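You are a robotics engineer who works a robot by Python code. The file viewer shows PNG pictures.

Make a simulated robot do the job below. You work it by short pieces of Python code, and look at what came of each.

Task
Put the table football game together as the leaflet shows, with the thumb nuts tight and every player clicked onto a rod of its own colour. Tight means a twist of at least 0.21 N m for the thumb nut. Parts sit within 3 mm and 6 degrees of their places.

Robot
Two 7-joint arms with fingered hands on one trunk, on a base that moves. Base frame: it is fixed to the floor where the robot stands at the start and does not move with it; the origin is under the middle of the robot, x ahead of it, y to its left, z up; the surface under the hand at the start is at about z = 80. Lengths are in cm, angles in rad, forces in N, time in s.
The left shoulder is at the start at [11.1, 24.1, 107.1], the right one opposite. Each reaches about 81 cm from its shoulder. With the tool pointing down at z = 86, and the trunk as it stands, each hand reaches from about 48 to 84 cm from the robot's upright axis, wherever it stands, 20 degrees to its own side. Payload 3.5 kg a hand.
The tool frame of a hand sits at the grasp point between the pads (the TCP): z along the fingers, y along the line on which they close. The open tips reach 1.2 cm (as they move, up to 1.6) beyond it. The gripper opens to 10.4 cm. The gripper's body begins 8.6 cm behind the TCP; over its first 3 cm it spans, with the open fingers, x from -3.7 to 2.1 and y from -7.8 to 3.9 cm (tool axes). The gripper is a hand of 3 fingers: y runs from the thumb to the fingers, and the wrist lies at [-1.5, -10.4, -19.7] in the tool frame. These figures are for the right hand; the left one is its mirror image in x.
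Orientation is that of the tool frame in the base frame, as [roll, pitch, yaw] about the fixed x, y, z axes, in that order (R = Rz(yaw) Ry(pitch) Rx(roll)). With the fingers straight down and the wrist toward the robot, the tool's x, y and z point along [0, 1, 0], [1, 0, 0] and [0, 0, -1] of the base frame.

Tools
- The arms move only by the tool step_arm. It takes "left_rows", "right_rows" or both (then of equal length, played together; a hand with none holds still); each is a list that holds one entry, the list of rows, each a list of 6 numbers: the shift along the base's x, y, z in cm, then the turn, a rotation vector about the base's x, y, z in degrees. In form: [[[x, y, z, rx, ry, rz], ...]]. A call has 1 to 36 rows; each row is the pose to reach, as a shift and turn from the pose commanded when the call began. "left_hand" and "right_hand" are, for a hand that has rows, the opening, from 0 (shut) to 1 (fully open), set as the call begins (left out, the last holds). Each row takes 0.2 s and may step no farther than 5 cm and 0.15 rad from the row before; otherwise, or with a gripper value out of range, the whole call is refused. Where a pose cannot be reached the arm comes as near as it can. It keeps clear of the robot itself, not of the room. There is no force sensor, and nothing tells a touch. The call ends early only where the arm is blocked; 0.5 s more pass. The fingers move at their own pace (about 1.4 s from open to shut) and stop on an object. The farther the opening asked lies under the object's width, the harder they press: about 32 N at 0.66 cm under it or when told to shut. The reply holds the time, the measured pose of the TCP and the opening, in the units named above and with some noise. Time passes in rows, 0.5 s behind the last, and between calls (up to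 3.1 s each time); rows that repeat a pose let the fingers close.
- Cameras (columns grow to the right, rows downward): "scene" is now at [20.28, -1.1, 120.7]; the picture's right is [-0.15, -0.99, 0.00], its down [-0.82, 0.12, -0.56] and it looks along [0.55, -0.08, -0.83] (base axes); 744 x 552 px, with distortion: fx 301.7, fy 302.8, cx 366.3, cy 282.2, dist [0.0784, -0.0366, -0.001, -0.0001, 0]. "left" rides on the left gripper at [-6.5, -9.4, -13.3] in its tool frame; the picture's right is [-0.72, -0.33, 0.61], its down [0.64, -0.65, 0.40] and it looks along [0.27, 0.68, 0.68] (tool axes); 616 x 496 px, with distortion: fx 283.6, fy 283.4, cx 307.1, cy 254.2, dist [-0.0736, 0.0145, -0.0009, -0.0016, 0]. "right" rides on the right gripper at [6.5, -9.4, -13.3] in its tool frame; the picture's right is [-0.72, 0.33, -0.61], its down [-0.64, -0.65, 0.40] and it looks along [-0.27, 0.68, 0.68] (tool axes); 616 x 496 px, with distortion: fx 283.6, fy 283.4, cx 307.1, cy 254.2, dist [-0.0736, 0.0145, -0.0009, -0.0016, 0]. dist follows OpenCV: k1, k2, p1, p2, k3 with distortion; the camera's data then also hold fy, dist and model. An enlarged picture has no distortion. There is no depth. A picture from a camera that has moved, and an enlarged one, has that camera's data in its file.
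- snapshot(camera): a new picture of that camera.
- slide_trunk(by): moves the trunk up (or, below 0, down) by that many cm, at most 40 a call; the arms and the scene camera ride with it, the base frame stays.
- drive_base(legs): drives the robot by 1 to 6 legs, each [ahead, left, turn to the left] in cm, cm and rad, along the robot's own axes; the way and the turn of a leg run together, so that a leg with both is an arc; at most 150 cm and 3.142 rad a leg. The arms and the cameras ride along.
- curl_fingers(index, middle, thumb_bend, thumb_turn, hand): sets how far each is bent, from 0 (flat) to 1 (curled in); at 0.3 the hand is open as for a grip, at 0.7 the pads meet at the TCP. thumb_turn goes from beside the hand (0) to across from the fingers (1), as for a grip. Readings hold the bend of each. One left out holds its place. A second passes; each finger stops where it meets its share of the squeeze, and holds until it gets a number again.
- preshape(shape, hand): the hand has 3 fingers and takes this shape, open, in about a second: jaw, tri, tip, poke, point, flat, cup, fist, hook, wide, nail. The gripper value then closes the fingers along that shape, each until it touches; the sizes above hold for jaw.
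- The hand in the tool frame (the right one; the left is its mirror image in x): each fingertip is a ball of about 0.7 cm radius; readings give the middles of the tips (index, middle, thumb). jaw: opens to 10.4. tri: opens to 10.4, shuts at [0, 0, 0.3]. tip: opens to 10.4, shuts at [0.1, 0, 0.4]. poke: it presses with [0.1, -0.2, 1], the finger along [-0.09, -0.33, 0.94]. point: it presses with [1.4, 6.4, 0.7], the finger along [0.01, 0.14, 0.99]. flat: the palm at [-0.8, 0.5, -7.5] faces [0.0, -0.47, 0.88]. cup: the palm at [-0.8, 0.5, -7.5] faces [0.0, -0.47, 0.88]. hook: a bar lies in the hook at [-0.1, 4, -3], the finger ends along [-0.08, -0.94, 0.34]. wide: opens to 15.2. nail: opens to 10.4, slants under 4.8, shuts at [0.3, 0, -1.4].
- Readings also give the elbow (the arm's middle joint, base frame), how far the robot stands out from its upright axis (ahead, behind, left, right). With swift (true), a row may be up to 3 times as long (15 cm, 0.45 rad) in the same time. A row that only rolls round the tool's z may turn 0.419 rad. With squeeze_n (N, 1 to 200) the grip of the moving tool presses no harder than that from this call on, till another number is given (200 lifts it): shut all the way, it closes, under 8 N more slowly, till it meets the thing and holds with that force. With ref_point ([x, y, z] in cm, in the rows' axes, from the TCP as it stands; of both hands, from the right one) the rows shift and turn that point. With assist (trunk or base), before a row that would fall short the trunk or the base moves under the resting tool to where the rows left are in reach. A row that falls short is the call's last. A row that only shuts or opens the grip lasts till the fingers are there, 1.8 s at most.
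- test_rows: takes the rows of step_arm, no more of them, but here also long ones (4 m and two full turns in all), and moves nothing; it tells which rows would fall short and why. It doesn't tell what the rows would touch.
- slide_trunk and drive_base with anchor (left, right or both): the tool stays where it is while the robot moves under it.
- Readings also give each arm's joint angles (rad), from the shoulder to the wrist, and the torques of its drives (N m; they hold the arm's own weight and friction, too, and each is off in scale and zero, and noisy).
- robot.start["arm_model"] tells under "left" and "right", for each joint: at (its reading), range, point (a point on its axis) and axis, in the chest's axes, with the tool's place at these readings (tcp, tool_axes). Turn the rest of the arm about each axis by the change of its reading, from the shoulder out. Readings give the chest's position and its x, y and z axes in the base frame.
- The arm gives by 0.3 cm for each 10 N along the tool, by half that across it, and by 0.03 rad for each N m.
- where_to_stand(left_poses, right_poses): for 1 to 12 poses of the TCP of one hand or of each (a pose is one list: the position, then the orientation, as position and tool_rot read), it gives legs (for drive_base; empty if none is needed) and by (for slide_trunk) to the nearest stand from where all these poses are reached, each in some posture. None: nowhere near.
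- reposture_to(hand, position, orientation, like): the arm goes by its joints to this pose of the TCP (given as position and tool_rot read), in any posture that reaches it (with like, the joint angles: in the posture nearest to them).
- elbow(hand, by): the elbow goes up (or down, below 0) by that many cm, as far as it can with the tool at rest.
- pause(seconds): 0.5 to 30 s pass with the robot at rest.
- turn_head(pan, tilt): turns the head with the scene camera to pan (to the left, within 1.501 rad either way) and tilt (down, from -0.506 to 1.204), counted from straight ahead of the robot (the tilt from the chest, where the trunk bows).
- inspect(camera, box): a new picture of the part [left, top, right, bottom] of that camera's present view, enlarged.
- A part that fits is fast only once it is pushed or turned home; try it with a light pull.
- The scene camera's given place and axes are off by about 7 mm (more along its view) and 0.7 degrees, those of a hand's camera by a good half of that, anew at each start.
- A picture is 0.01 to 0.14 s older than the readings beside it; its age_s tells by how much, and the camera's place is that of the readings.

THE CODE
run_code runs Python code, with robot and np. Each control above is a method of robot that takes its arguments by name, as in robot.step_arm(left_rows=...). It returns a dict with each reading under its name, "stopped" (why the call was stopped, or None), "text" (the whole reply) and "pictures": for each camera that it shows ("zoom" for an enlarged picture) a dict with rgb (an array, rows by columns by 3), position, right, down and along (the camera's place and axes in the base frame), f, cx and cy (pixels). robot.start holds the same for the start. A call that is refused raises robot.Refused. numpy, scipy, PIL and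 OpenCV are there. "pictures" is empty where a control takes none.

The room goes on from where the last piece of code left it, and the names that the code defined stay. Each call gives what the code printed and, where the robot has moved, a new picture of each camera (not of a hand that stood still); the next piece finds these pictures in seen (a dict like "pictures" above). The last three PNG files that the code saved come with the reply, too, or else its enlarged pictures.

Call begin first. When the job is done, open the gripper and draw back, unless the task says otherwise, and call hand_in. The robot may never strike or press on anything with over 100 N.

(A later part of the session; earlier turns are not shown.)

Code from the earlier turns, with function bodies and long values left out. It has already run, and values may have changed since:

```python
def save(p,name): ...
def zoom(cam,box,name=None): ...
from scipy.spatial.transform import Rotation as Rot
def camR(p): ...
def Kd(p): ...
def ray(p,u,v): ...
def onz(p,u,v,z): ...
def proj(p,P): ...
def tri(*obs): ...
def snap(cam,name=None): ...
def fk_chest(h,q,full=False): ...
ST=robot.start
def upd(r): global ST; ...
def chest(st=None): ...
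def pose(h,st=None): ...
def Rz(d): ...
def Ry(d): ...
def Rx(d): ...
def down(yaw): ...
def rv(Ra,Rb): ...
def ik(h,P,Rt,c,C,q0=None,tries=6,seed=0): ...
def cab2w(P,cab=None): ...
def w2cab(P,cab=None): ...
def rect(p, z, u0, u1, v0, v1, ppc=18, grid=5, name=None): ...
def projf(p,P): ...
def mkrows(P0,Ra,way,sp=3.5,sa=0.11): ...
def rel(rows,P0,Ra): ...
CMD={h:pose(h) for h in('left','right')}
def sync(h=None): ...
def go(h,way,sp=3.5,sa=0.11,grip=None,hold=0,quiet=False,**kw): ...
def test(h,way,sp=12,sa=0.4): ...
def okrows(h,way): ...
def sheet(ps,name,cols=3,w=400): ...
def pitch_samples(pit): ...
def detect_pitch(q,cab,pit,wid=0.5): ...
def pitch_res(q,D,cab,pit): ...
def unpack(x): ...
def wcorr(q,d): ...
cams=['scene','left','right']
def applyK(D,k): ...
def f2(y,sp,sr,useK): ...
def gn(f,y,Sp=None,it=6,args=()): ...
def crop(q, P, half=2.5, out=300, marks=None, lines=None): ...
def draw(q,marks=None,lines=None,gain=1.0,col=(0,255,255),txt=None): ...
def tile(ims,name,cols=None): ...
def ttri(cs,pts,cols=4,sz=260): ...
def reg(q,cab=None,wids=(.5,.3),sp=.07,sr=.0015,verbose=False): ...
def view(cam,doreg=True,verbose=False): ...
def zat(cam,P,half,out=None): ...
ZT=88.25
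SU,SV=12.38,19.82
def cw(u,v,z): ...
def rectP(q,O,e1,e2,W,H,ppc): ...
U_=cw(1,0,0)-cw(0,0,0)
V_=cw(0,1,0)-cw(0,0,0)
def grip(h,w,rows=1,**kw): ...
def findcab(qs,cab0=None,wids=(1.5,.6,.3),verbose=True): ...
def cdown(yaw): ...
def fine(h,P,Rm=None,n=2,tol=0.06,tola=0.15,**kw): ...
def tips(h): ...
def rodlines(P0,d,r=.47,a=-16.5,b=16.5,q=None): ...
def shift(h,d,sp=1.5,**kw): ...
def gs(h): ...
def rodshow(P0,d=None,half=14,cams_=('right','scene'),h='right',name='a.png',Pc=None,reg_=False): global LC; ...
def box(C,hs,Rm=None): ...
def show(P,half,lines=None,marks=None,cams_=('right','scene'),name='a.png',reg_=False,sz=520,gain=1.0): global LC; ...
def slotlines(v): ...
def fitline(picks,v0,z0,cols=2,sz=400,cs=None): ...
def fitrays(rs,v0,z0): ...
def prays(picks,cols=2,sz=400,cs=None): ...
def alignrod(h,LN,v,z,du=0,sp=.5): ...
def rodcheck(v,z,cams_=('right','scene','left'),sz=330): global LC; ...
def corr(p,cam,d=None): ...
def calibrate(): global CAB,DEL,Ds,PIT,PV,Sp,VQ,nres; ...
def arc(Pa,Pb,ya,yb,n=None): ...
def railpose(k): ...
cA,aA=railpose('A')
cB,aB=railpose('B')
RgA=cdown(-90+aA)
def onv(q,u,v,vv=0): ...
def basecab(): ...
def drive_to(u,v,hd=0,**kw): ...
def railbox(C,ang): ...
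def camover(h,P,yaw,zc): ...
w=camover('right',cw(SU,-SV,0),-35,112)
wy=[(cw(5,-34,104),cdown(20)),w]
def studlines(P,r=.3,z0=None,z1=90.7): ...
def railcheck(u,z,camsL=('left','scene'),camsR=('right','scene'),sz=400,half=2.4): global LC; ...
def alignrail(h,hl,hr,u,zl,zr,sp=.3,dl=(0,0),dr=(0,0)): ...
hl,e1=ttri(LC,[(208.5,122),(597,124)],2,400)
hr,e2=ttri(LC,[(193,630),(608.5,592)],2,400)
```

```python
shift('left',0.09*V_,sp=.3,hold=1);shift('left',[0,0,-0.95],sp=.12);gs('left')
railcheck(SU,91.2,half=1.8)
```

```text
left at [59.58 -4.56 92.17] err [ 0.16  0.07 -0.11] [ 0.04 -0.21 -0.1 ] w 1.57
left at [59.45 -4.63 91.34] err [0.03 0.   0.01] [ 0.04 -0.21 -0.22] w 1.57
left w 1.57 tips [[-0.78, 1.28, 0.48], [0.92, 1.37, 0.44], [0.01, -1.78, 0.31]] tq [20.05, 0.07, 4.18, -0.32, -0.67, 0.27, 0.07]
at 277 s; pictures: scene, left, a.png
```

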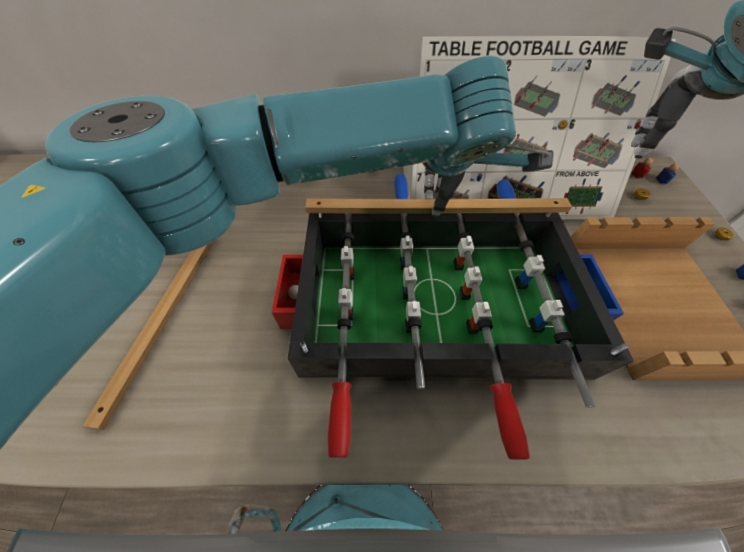

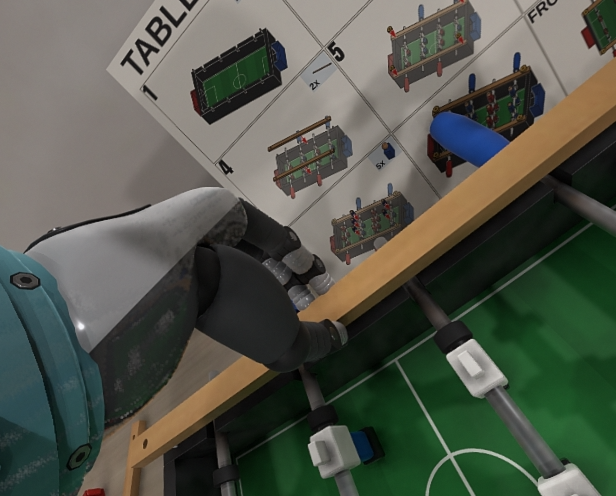

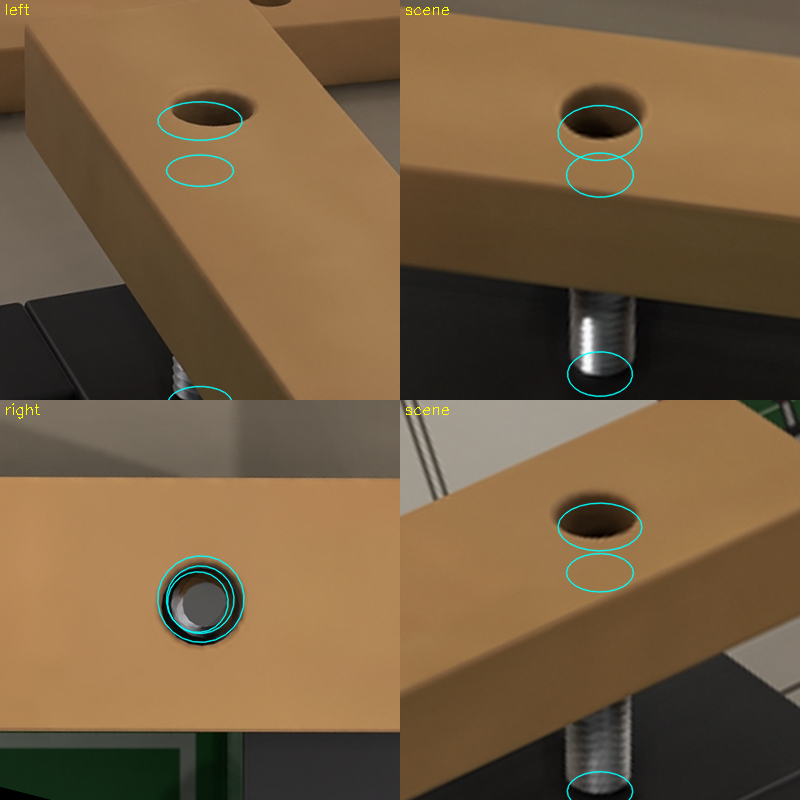

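```python
shift('left',[0,0,-1.85],sp=.25);gs('left')
railcheck(SU,89.4,half=2.4)
```

```text
left at [59.52 -4.74 89.74] err [ 0.1  -0.11  0.26] [-0.12 -0.3  -0.28] w 1.57
left w 1.57 tips [[-0.78, 1.28, 0.48], [0.92, 1.37, 0.44], [0.01, -1.78, 0.31]] tq [18.18, 0.11, 3.55, -0.3, -0.61, 0.1, 0.05]
at 279 s; pictures: scene, left, a.png
```

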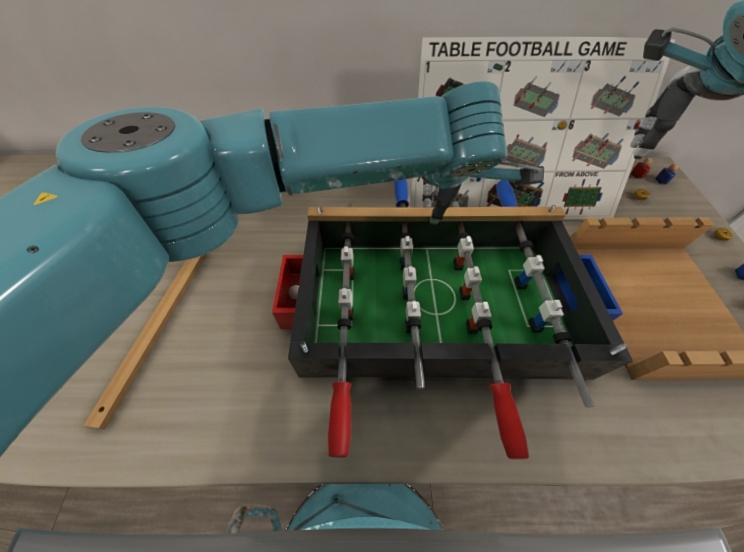

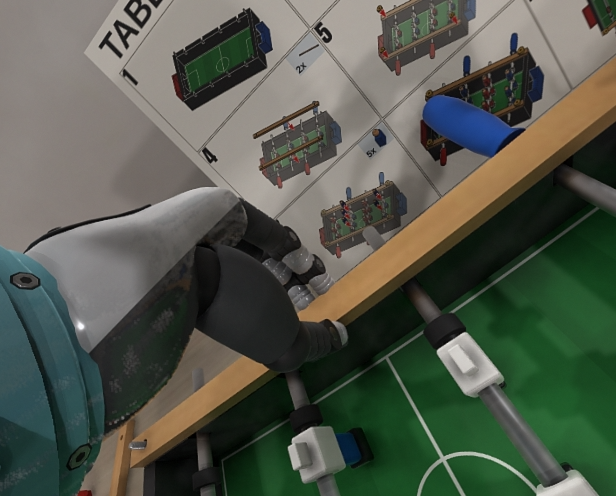

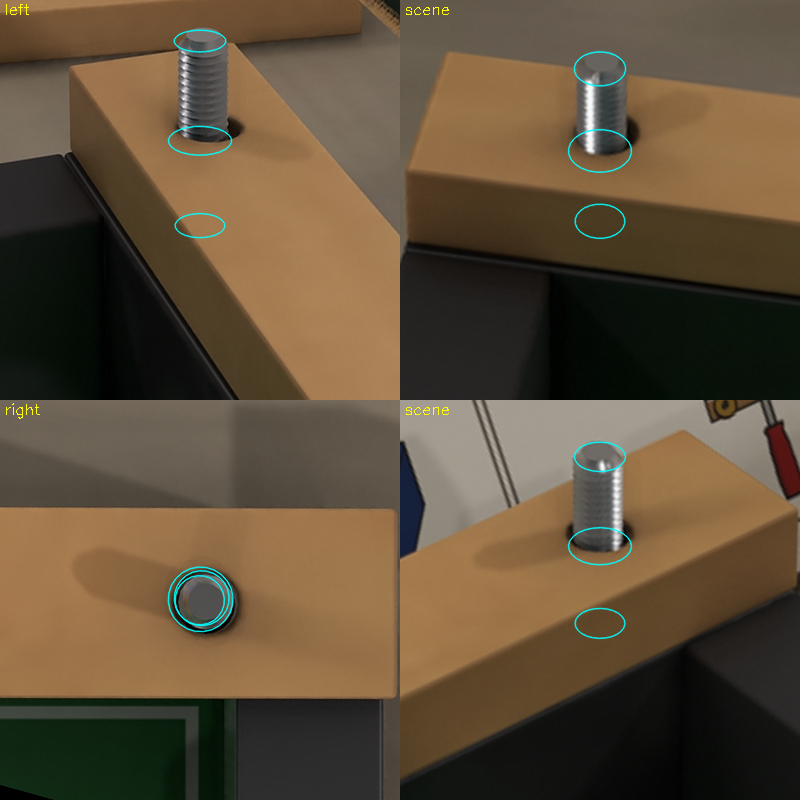

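```python
grip('left',3.8);shift('left',[0,0,3],sp=1);shift('left',[0,0,6],sp=3)
go('right',[(cw(5,-34,104),cdown(20))])
RgB=cdown(-90+aB)
go('left',[(cw(3,25,100),cdown(-50)),(cw(cB[0],cB[1],98),RgB)],sa=.14)
r=upd(robot.slide_trunk(by=13));sync();print(r['stopped'],w2cab(chest()[0]))
wayB=[(cw(cB[0],cB[1],95),RgB),(cw(cB[0],cB[1],81.15),RgB),(cw(cB[0],cB[1],97),RgB),(cw(0,30,97),cdown(-60)),(cw(-3,15,97),cdown(-30)),(cw(-8,4,97),cdown(0)),(cw(-12.38,0,97),cdown(0)),(cw(-12.38,0,89.4),cdown(0))]
print(test('left',wayB))
for yw in(-30,0,30,60,100):
    print(yw,test('right',camover('right',cw(-SU,-SV,0),yw,112))[:150])
```

```text
left at [59.38 -4.56 92.38] err [-0.04  0.07 -0.1 ] [-0.03 -0.16 -0.22] w 3.8
left at [59.61 -4.83 98.6 ] err [ 0.19 -0.2   0.12] [-0.03 -0.16 -0.22] w 3.82
right at [ 58.27 -39.43 103.99] err [ 0.14  0.   -0.01] [-0.09 -0.29 -0.08] w 1.07
left at [41.06 37.79 98.01] err [0.08 0.04 0.01] [-0.14 -0.18 -0.31] w 3.82
None [-42.07  11.9  125.95]
every row is in reach
left fingertips at the last pose, as now bent (base frame): [[37.6, -9.3, 89.2], [37.3, -7.6, 89.2], [32.2, -9.4, 89.3]]
-30 every row is in reach
right fingertips at the last pose, as now bent (base frame): [[46.5, -37.4, 98.4], [45.9, -39.1, 98.4], [43.8, -37.4, 98.6]]
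0 every row is in reach
right fingertips at the last pose, as now bent (base frame): [[49.8, -32.2, 98.4], [50.1, -33.9, 98.4], [47.5, -33.5, 98.6]]
30 every row is in reach
right fingertips at the last pose, as now bent (base frame): [[50.1, -26.0, 98.4], [51.2, -27.3, 98.4], [48.8, -28.3, 98.6]]
60 every row is in reach
right fingertips at the last pose, as now bent (base frame): [[47.2, -20.5, 98.4], [48.9, -21.1, 98.4], [47.2, -23.1, 98.6]]
100 every row is in reach
right fingertips at the last pose, as now bent (base frame): [[39.9, -16.7, 98.4], [41.6, -16.1, 98.4], [41.7, -18.7, 98.6]]
at 290 s; pictures: scene, right, left
```

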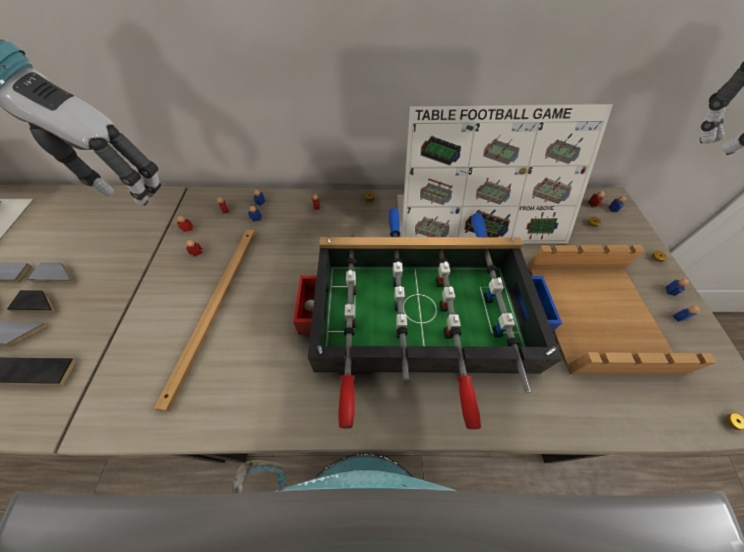

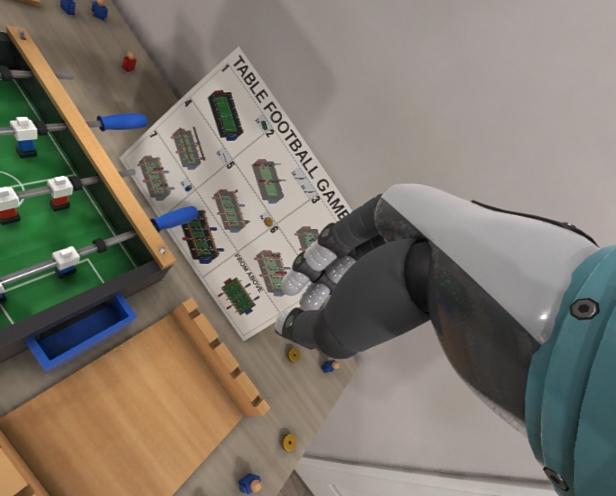

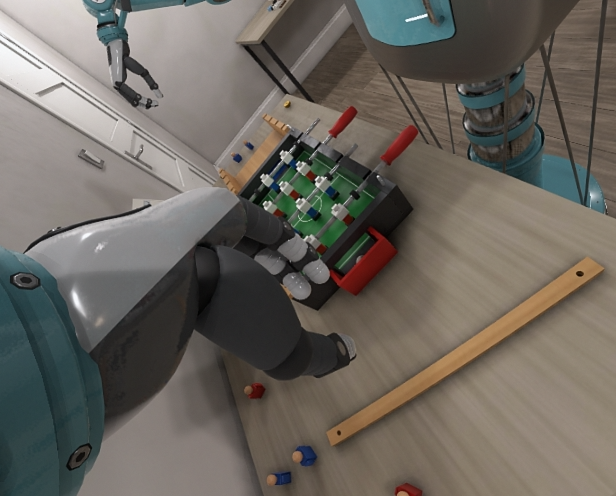

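```python
go('left',(cw(cB[0],cB[1],90),RgB));go('left',(cw(cB[0],cB[1]-.05,81.12),RgB),sp=1.2);gs('left');print(w2cab(tips('left')))
grip('left',0,squeeze_n=18);gs('left')
shift('left',[0,0,2.0],sp=.6);gs('left')
show(cw(cB[0],cB[1],83),14,railbox(cw(cB[0],cB[1],82.575),aB),tips('left'),('left','scene'))
```

```text
left at [41.08 37.84 90.24] err [0.1  0.09 0.24] [-0.04  0.17 -0.02] w 3.82
left at [40.92 37.7  81.16] err [-0.07 -0.    0.04] [-0.04  0.11 -0.02] w 3.82
left w 3.82 tips [[-0.76, 2.62, 0.38], [0.83, 2.51, 0.39], [0.09, -2.68, 0.27]] tq [15.53, 3.8, 2.8, 1.88, 0.87, -0.06, 0.11]
[[ 0.7  42.49 80.78]
 [ 2.29 42.36 80.77]
 [ 2.32 47.6  80.89]]
left w 1.81 tips [[-0.84, 1.36, 0.36], [0.89, 1.38, 0.3], [0.01, -1.83, 0.29]] tq [16.38, 3.13, 2.83, 1.55, 0.96, -0.07, 0.02]
left at [40.93 37.9  83.25] err [-0.06  0.2   0.13] [-0.04  0.11 -0.02] w 1.63
left w 1.63 tips [[-0.84, 1.36, 0.36], [0.73, 1.44, 0.45], [0.01, -1.83, 0.29]] tq [15.93, 3.83, 3.18, 1.86, 1.08, -0.09, 0.06]
at 296 s; pictures: scene, left, a.png
```

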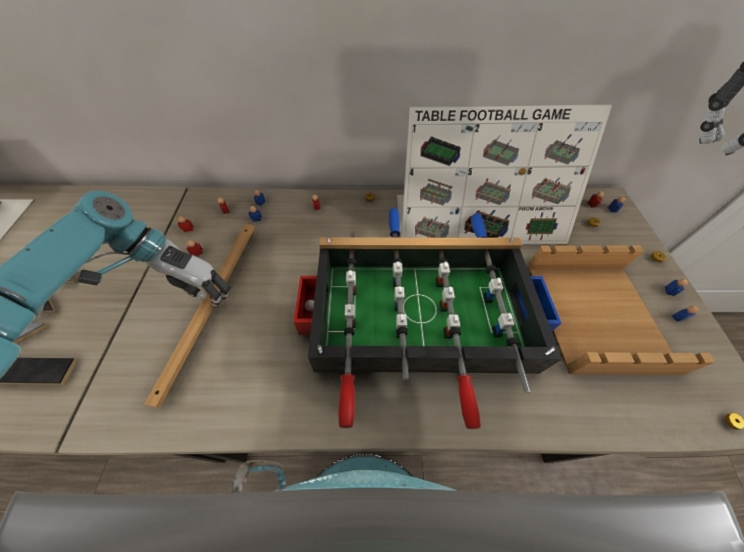

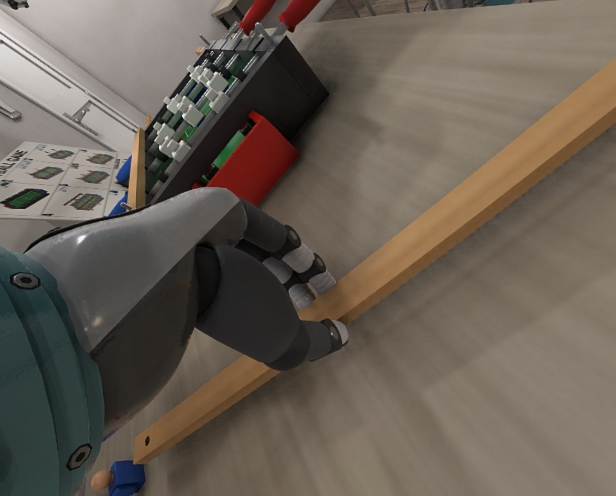

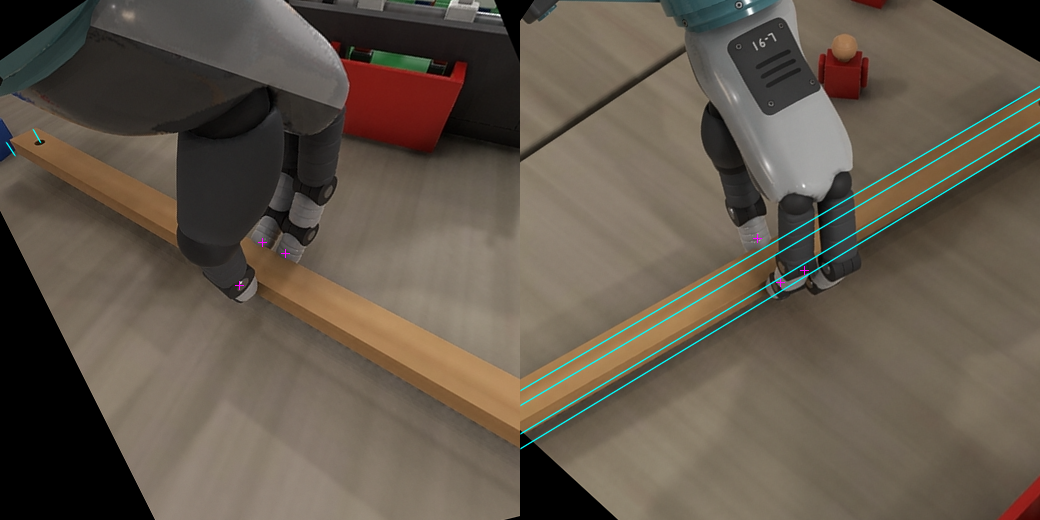

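```python
shift('left',[0,0,14],sp=2)
w=camover('right',cw(-SU,-SV,0),10,113)
if okrows('right',w):go('right',w)
go('left',wayB[3:7],sp=2.5,sa=.09)
go('left',(cw(-12.38,0,93.2),cdown(0)),sp=1.5,hold=2);gs('left')
railcheck(-SU,93.1)
```

```text
left at [40.9  37.8  97.26] err [-0.09  0.1   0.14] [-0.04  0.11 -0.02] w 1.66
right at [ 49.52 -31.47  99.97] err [-0.05 -0.05  0.27] [0.11 0.2  0.06] w 1.07
left at [34.99 -8.89 97.16] err [0.03 0.19 0.16] [-0.28 -0.08  0.15] w 1.66
left at [34.91 -8.98 93.24] err [-0.05  0.1   0.04] [-0.3   0.04  0.09] w 1.66
left w 1.66 tips [[-0.84, 1.36, 0.36], [0.73, 1.44, 0.45], [-0.07, -1.67, 0.38]] tq [13.0, -2.47, 4.01, 2.14, -0.7, 0.07, 0.07]
at 306 s; pictures: scene, right, left, a.png
```

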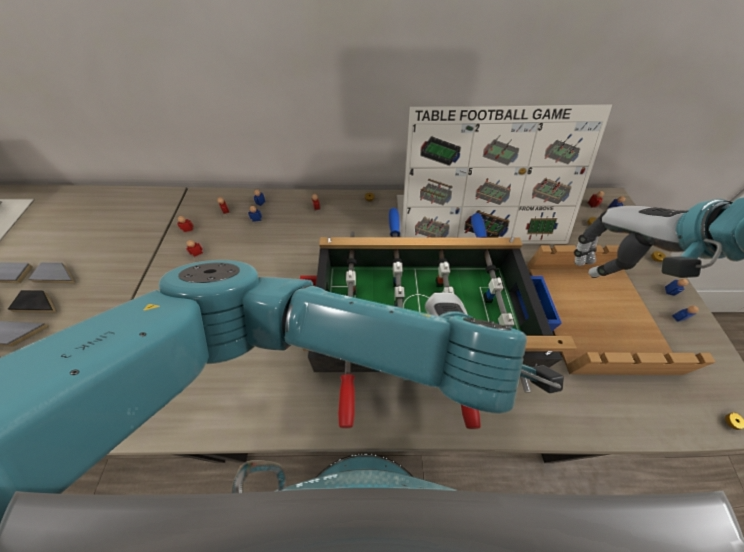

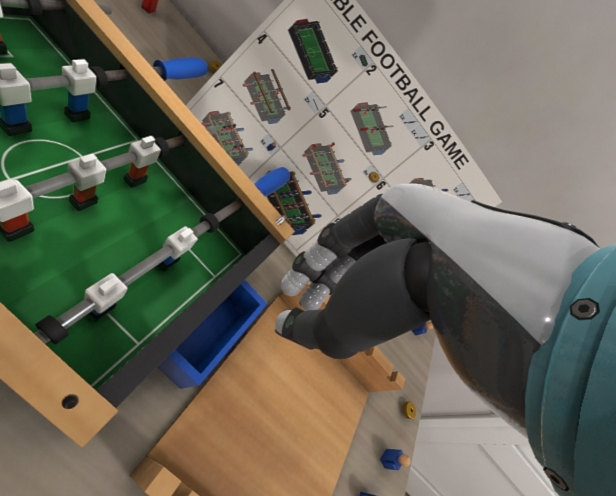

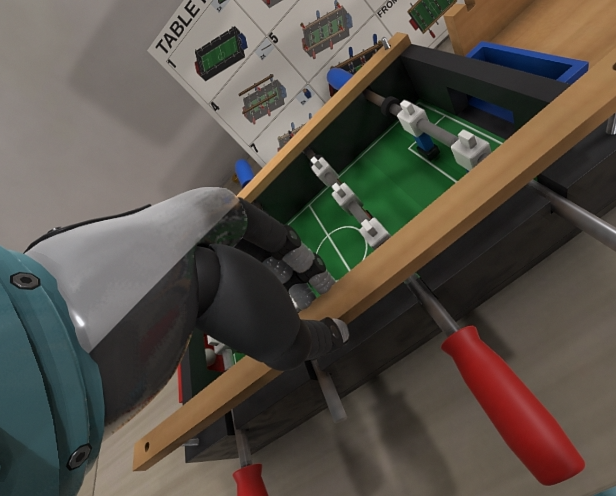

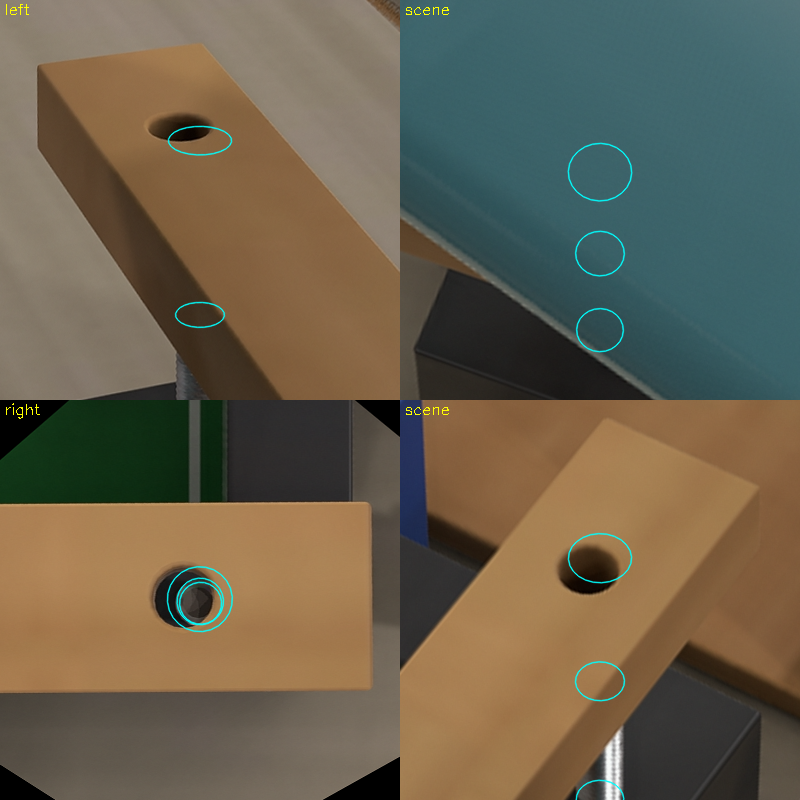

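```python
from scipy.optimize import brentq
def onray_dist(c_,u,v,Pc,D=39.62):
    o,w=ray(c_,u,v);t=brentq(lambda t:np.linalg.norm(w2cab(o+w*t)-Pc)-D,20,45);return w2cab(o+w*t)
hr,e2=ttri(LC,[(182.5,597),(588,569)],2,400);hl=onray_dist(LC[0],179,127,hr);print(hl,hr,e2)
alignrail('left',hl,hr,-SU,92.15,92.15)
railcheck(-SU,92.15,half=1.8)
```

```text
[-12.57  20.    93.22] [-12.35 -19.62  93.08] [0.01, 0.01]
left at [35.02 -9.25 92.43] err [-0.06  0.01  0.23] [-0.09  0.08  0.41] w 1.53
at 307 s; pictures: scene, left, a.png
```

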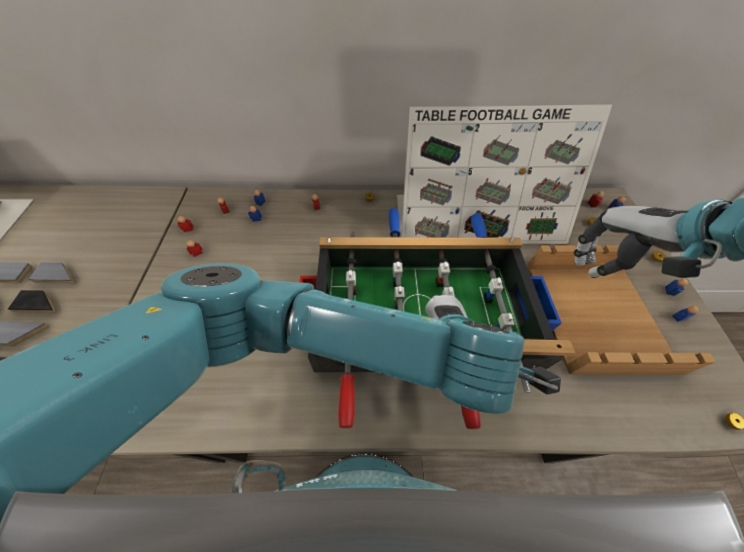

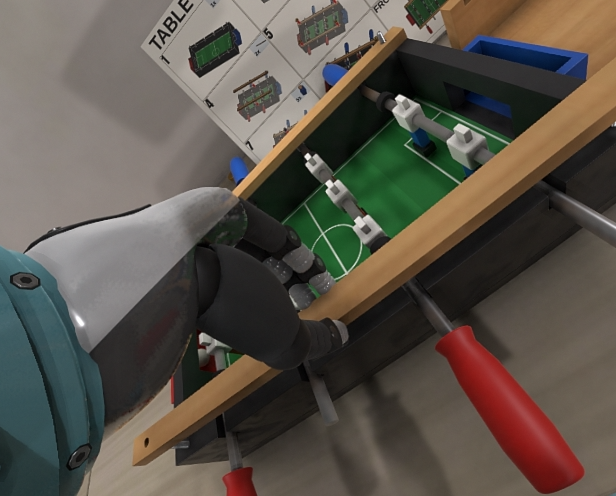

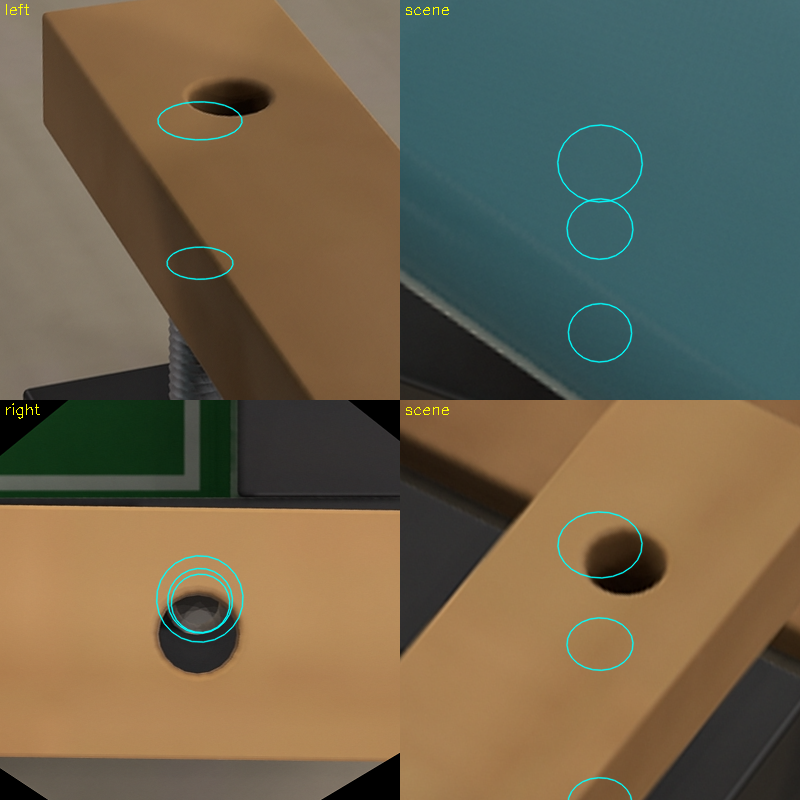

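```python
hr,e2=ttri(LC,[(198,633),(625.5,561)],2,400);hl=onray_dist(LC[0],228.5,96,hr);print(hl,hr,e2)
alignrail('left',hl,hr,-SU,92.15,92.15);gs('left')
railcheck(-SU,92.15,half=1.8)
```

```text
[-12.11  19.81  92.35] [-12.67 -19.8   92.12] [0.01, 0.01]
left at [35.03 -9.18 92.04] err [-0.06  0.07 -0.08] [-0.44 -0.05  0.06] w 1.53
left w 1.53 tips [[-0.84, 1.36, 0.36], [0.73, 1.44, 0.45], [0.03, -1.77, 0.32]] tq [12.99, -2.6, 3.95, 2.17, -0.75, 0.07, 0.05]
at 308 s; pictures: scene, a.png
```

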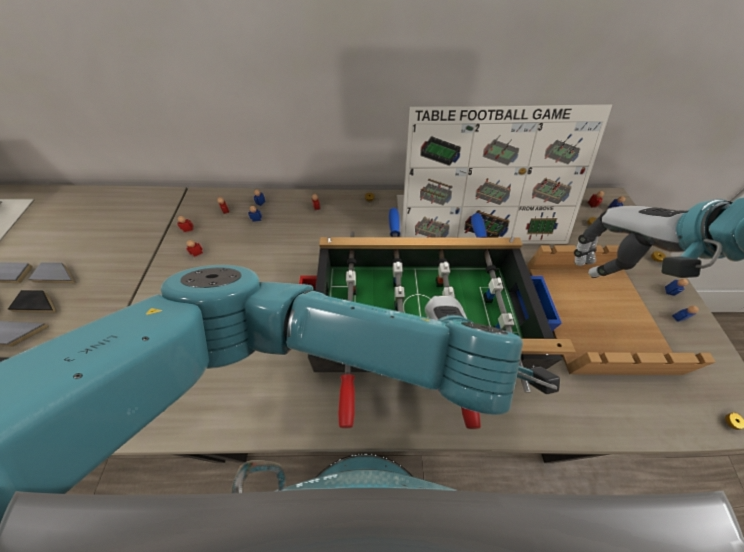

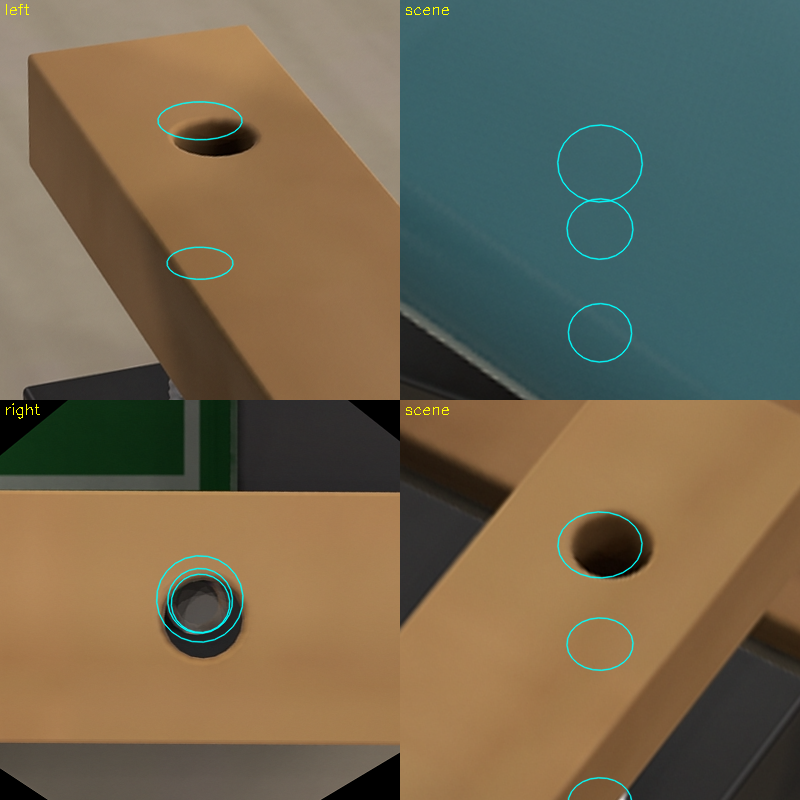

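```python
hr,e2=ttri(LC,[(202.5,617),(612,544)],2,400);hl=onray_dist(LC[0],215,136,hr);print(hl,hr,e2)
alignrail('left',hl,hr,-SU,92.1,92.1,dl=(-.02,0),dr=(-.02,0));gs('left')
railcheck(-SU,92.1,half=1.8)
```

```text
[-12.25  19.78  91.99] [-12.52 -19.84  92.23] [0.02, 0.02]
left at [35.07 -9.13 92.29] err [-0.    0.1   0.18] [-0.27  0.22  0.28] w 1.53
left w 1.53 tips [[-0.84, 1.36, 0.36], [0.73, 1.44, 0.45], [0.03, -1.77, 0.32]] tq [13.67, -3.16, 3.92, 1.75, -0.66, -0.01, 0.1]
at 309 s; pictures: scene, a.png
```

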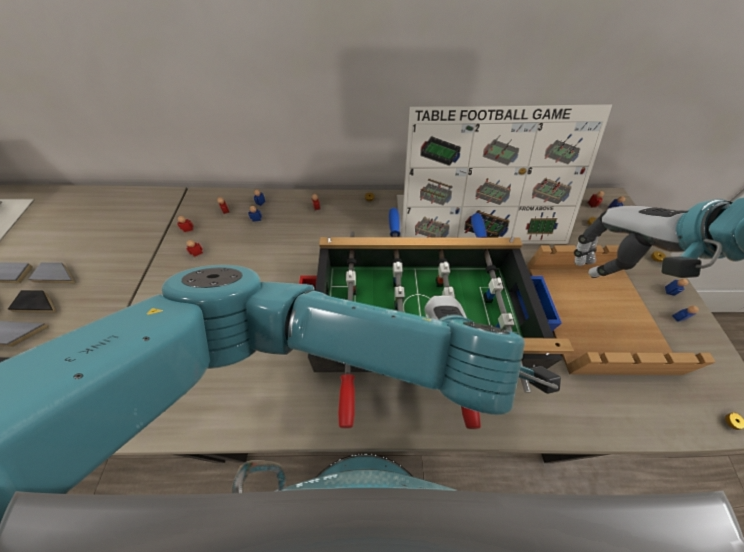

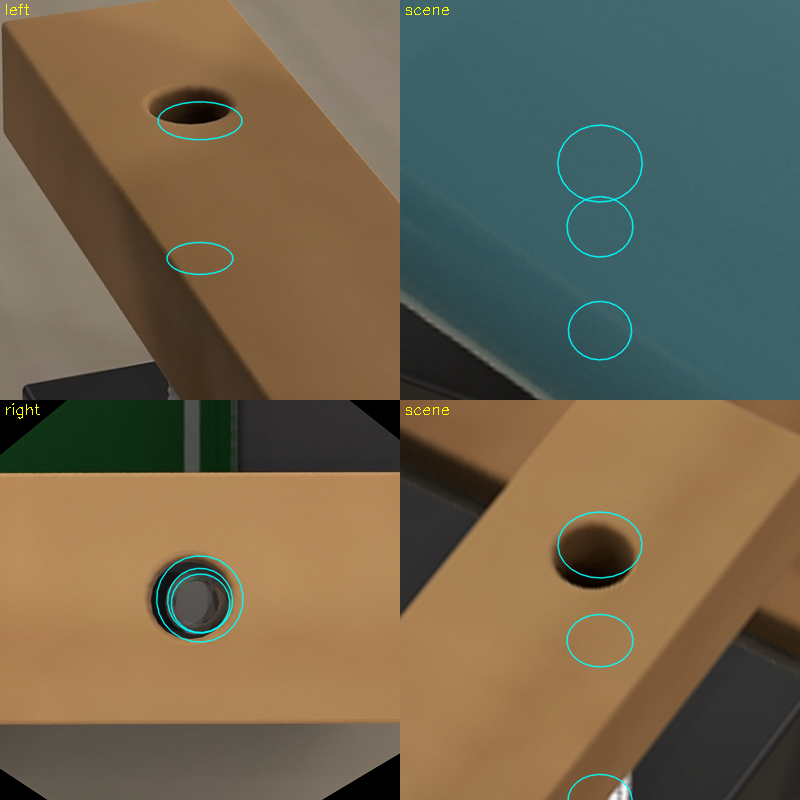

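```python
shift('left',-0.05*V_+[0,0,-0.15],sp=.1);shift('left',[0,0,-0.8],sp=.12);gs('left')
railcheck(-SU,91.2,half=1.8)
```

```text
left at [35.06 -9.12 92.15] err [-0.02  0.16  0.19] [-0.12  0.07  0.28] w 1.53
left at [35.05 -9.06 91.38] err [-0.03  0.22  0.22] [-0.13  0.13  0.17] w 1.61
left w 1.61 tips [[-0.84, 1.36, 0.36], [0.8, 1.38, 0.36], [-0.02, -1.74, 0.25]] tq [12.57, -2.64, 3.74, 1.82, -0.79, 0.07, 0.13]
at 311 s; pictures: scene, left, a.png
```

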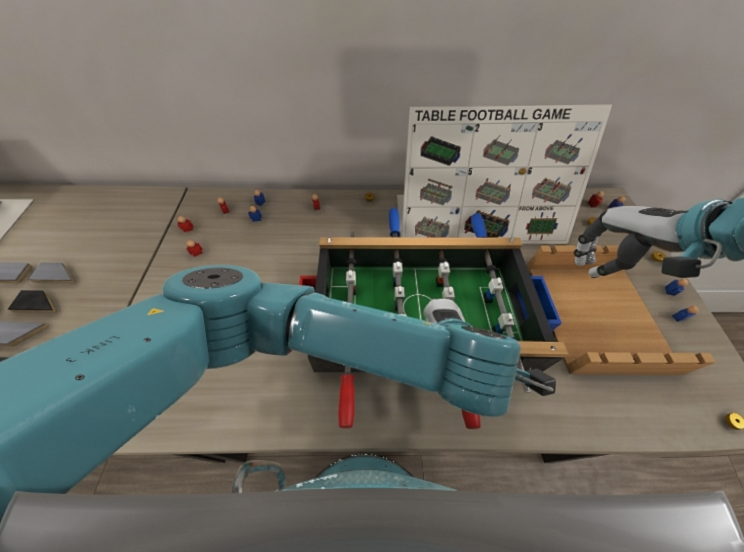

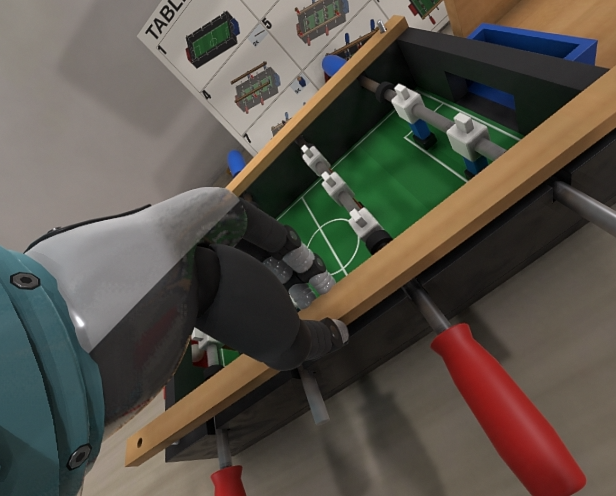

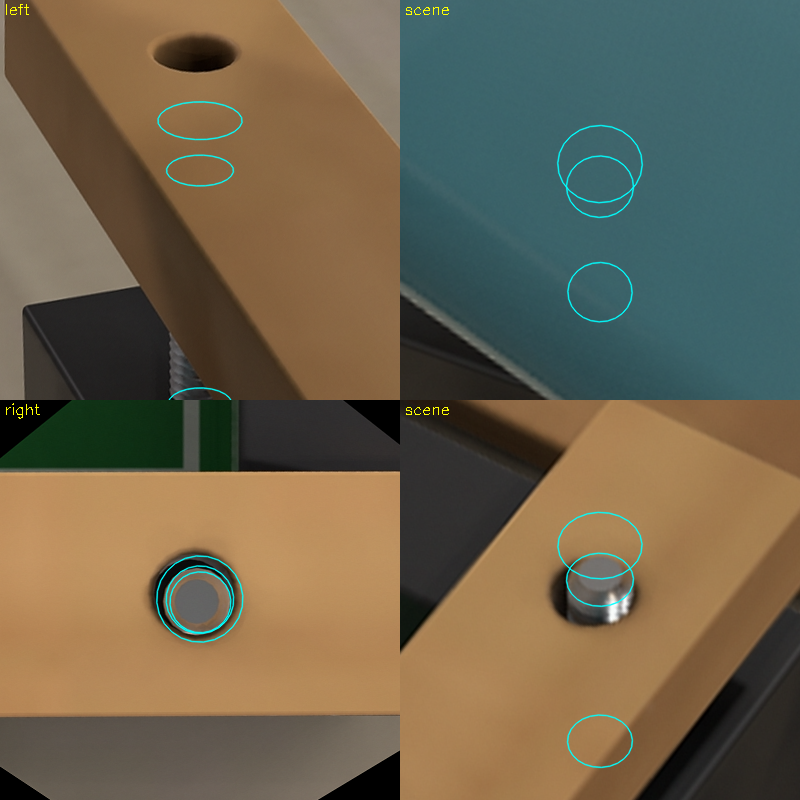

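```python
shift('left',-0.12*V_+0.04*U_,sp=.05,hold=2);gs('left')
railcheck(-SU,91.2,half=1.8)
```

```text
left at [35.02 -9.24 91.35] err [-0.12  0.15  0.19] [-0.13  0.13  0.17] w 1.61
left w 1.61 tips [[-0.84, 1.36, 0.36], [0.76, 1.43, 0.5], [-0.02, -1.74, 0.25]] tq [13.5, -3.42, 4.1, 2.4, -0.95, 0.41, 0.19]
at 312 s; pictures: scene, a.png
```

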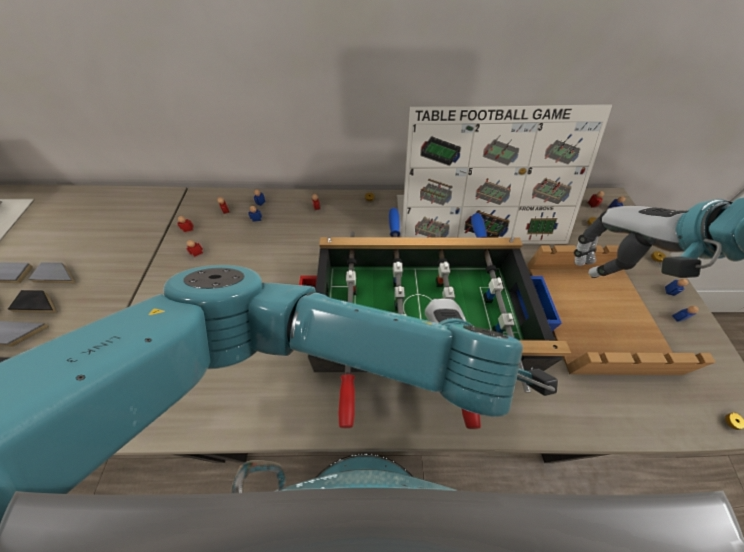

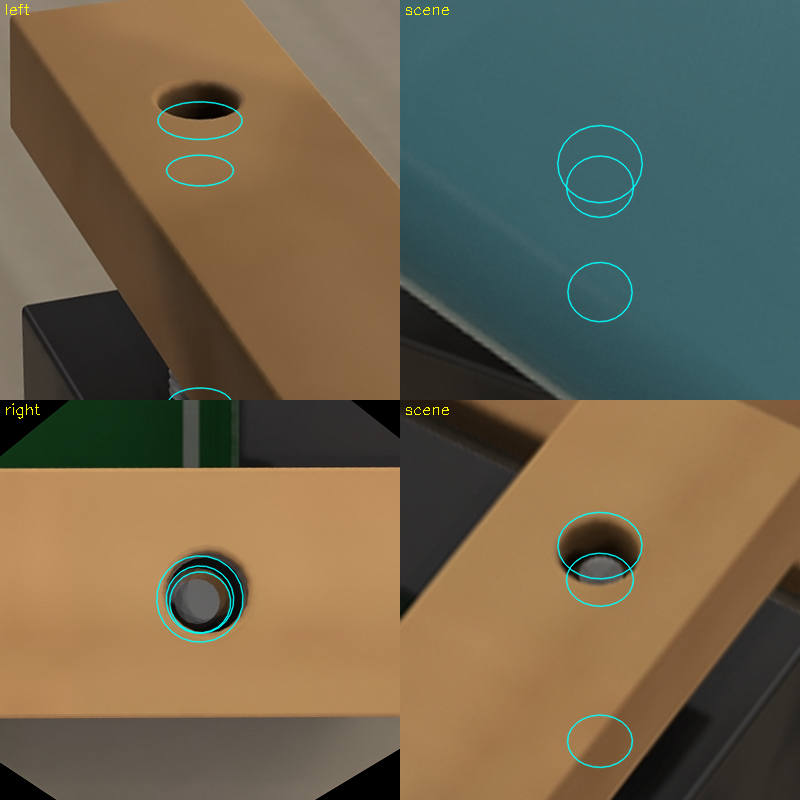

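```python
shift('left',[0,0,-1.8]+0.04*V_,sp=.25);gs('left')
grip('left',3.8);shift('left',[0,0,3],sp=1);shift('left',[0,0,6],sp=3)
go('left',(cw(-6,36,106),cdown(-55)))
CAB2=findcab([corr(snap(c_),c_) for c_ in cams],wids=(.5,.3))
for c_ in cams:view(c_)
ims=[]
for cam,su,sv in[('scene',1,1),('scene',1,-1),('scene',-1,1),('scene',-1,-1),('left',1,1),('right',1,-1),('left',-1,1),('right',-1,-1)]:
    P=cw(su*SU,sv*SV,89.4);c_=zat(cam,P,3,270);ims.append(draw(c_,None,studlines(P,.375,z1=89.4)+studlines(P),gain=1.3))
tile(ims,'a.png',4)
```

```text
left at [35.05 -9.29 89.7 ] err [-0.08  0.06  0.34] [-0.23  0.05  0.23] w 1.63
left w 1.63 tips [[-0.84, 1.31, 0.36], [0.86, 1.4, 0.35], [0.05, -1.73, 0.31]] tq [10.75, -2.53, 2.89, 1.57, -0.33, 0.34, 0.1]
left at [35.12 -9.16 92.46] err [-0.01  0.19  0.1 ] [-0.23  0.05  0.17] w 3.73
left at [35.15 -9.18 98.49] err [0.02 0.17 0.13] [-0.23  0.05  0.17] w 3.73
left at [ 34.75  27.56 106.16] err [-0.06  0.08  0.16] [-0.51 -0.11  0.26] w 3.73
cab 47.04 -6.87 10.24 n=377 rms 0.059
at 320 s; pictures: scene, left, a.png
```

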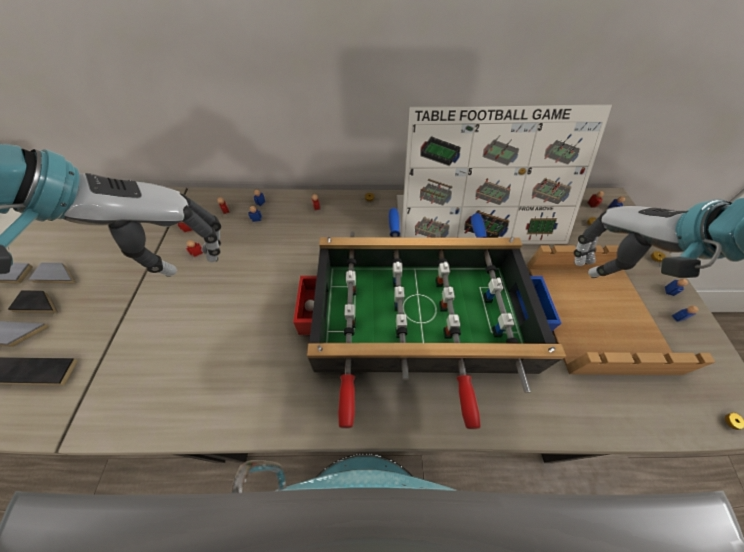

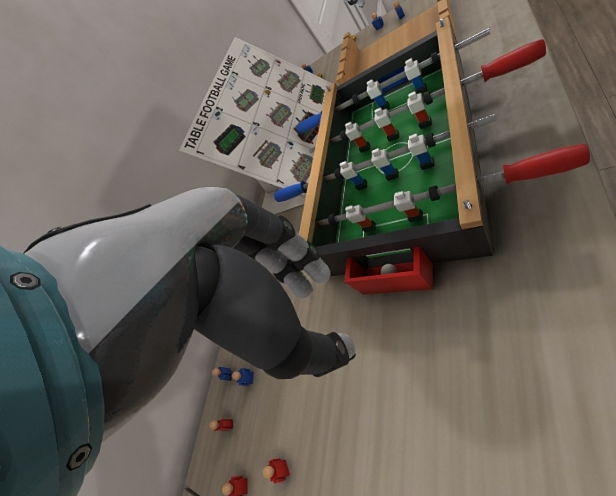

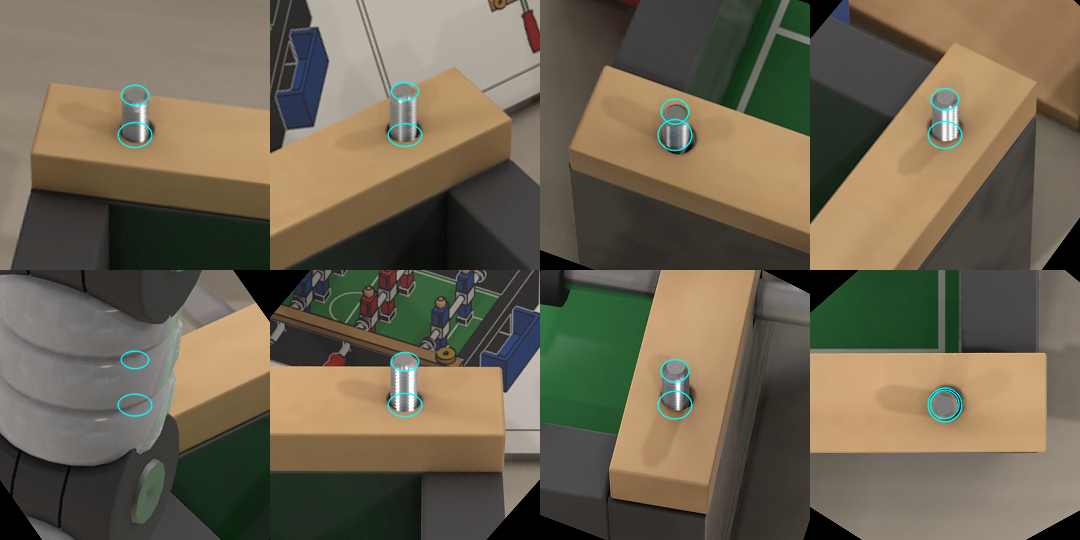

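```python
TV=[]
for (u,v,yw) in[(-28,60,-75),(-42,62,-60)]:
    w=camover('left',cw(u,v,0),yw,114)
    if okrows('left',w):
        go('left',w,hold=1);TV.append((view('left',False),chest(),ST['robot x, y, heading']))
tile([t[0]['rgb'] for t in TV],'a.png')
print(ST['stands out'],ST['trunk travel left (down, up)'])
```

```text
left at [ 18.7   41.34 100.96] err [-0.07 -0.1   0.26] [-0.21  0.22  0.15] w 3.73
left at [  5.58  43.75 100.89] err [-0.2   0.09  0.19] [-0.08  0.23  0.16] w 3.73
[48.9, 24.0, 61.3, 60.6] [-35.4, 40.0]
at 323 s; pictures: scene, left, a.png
```

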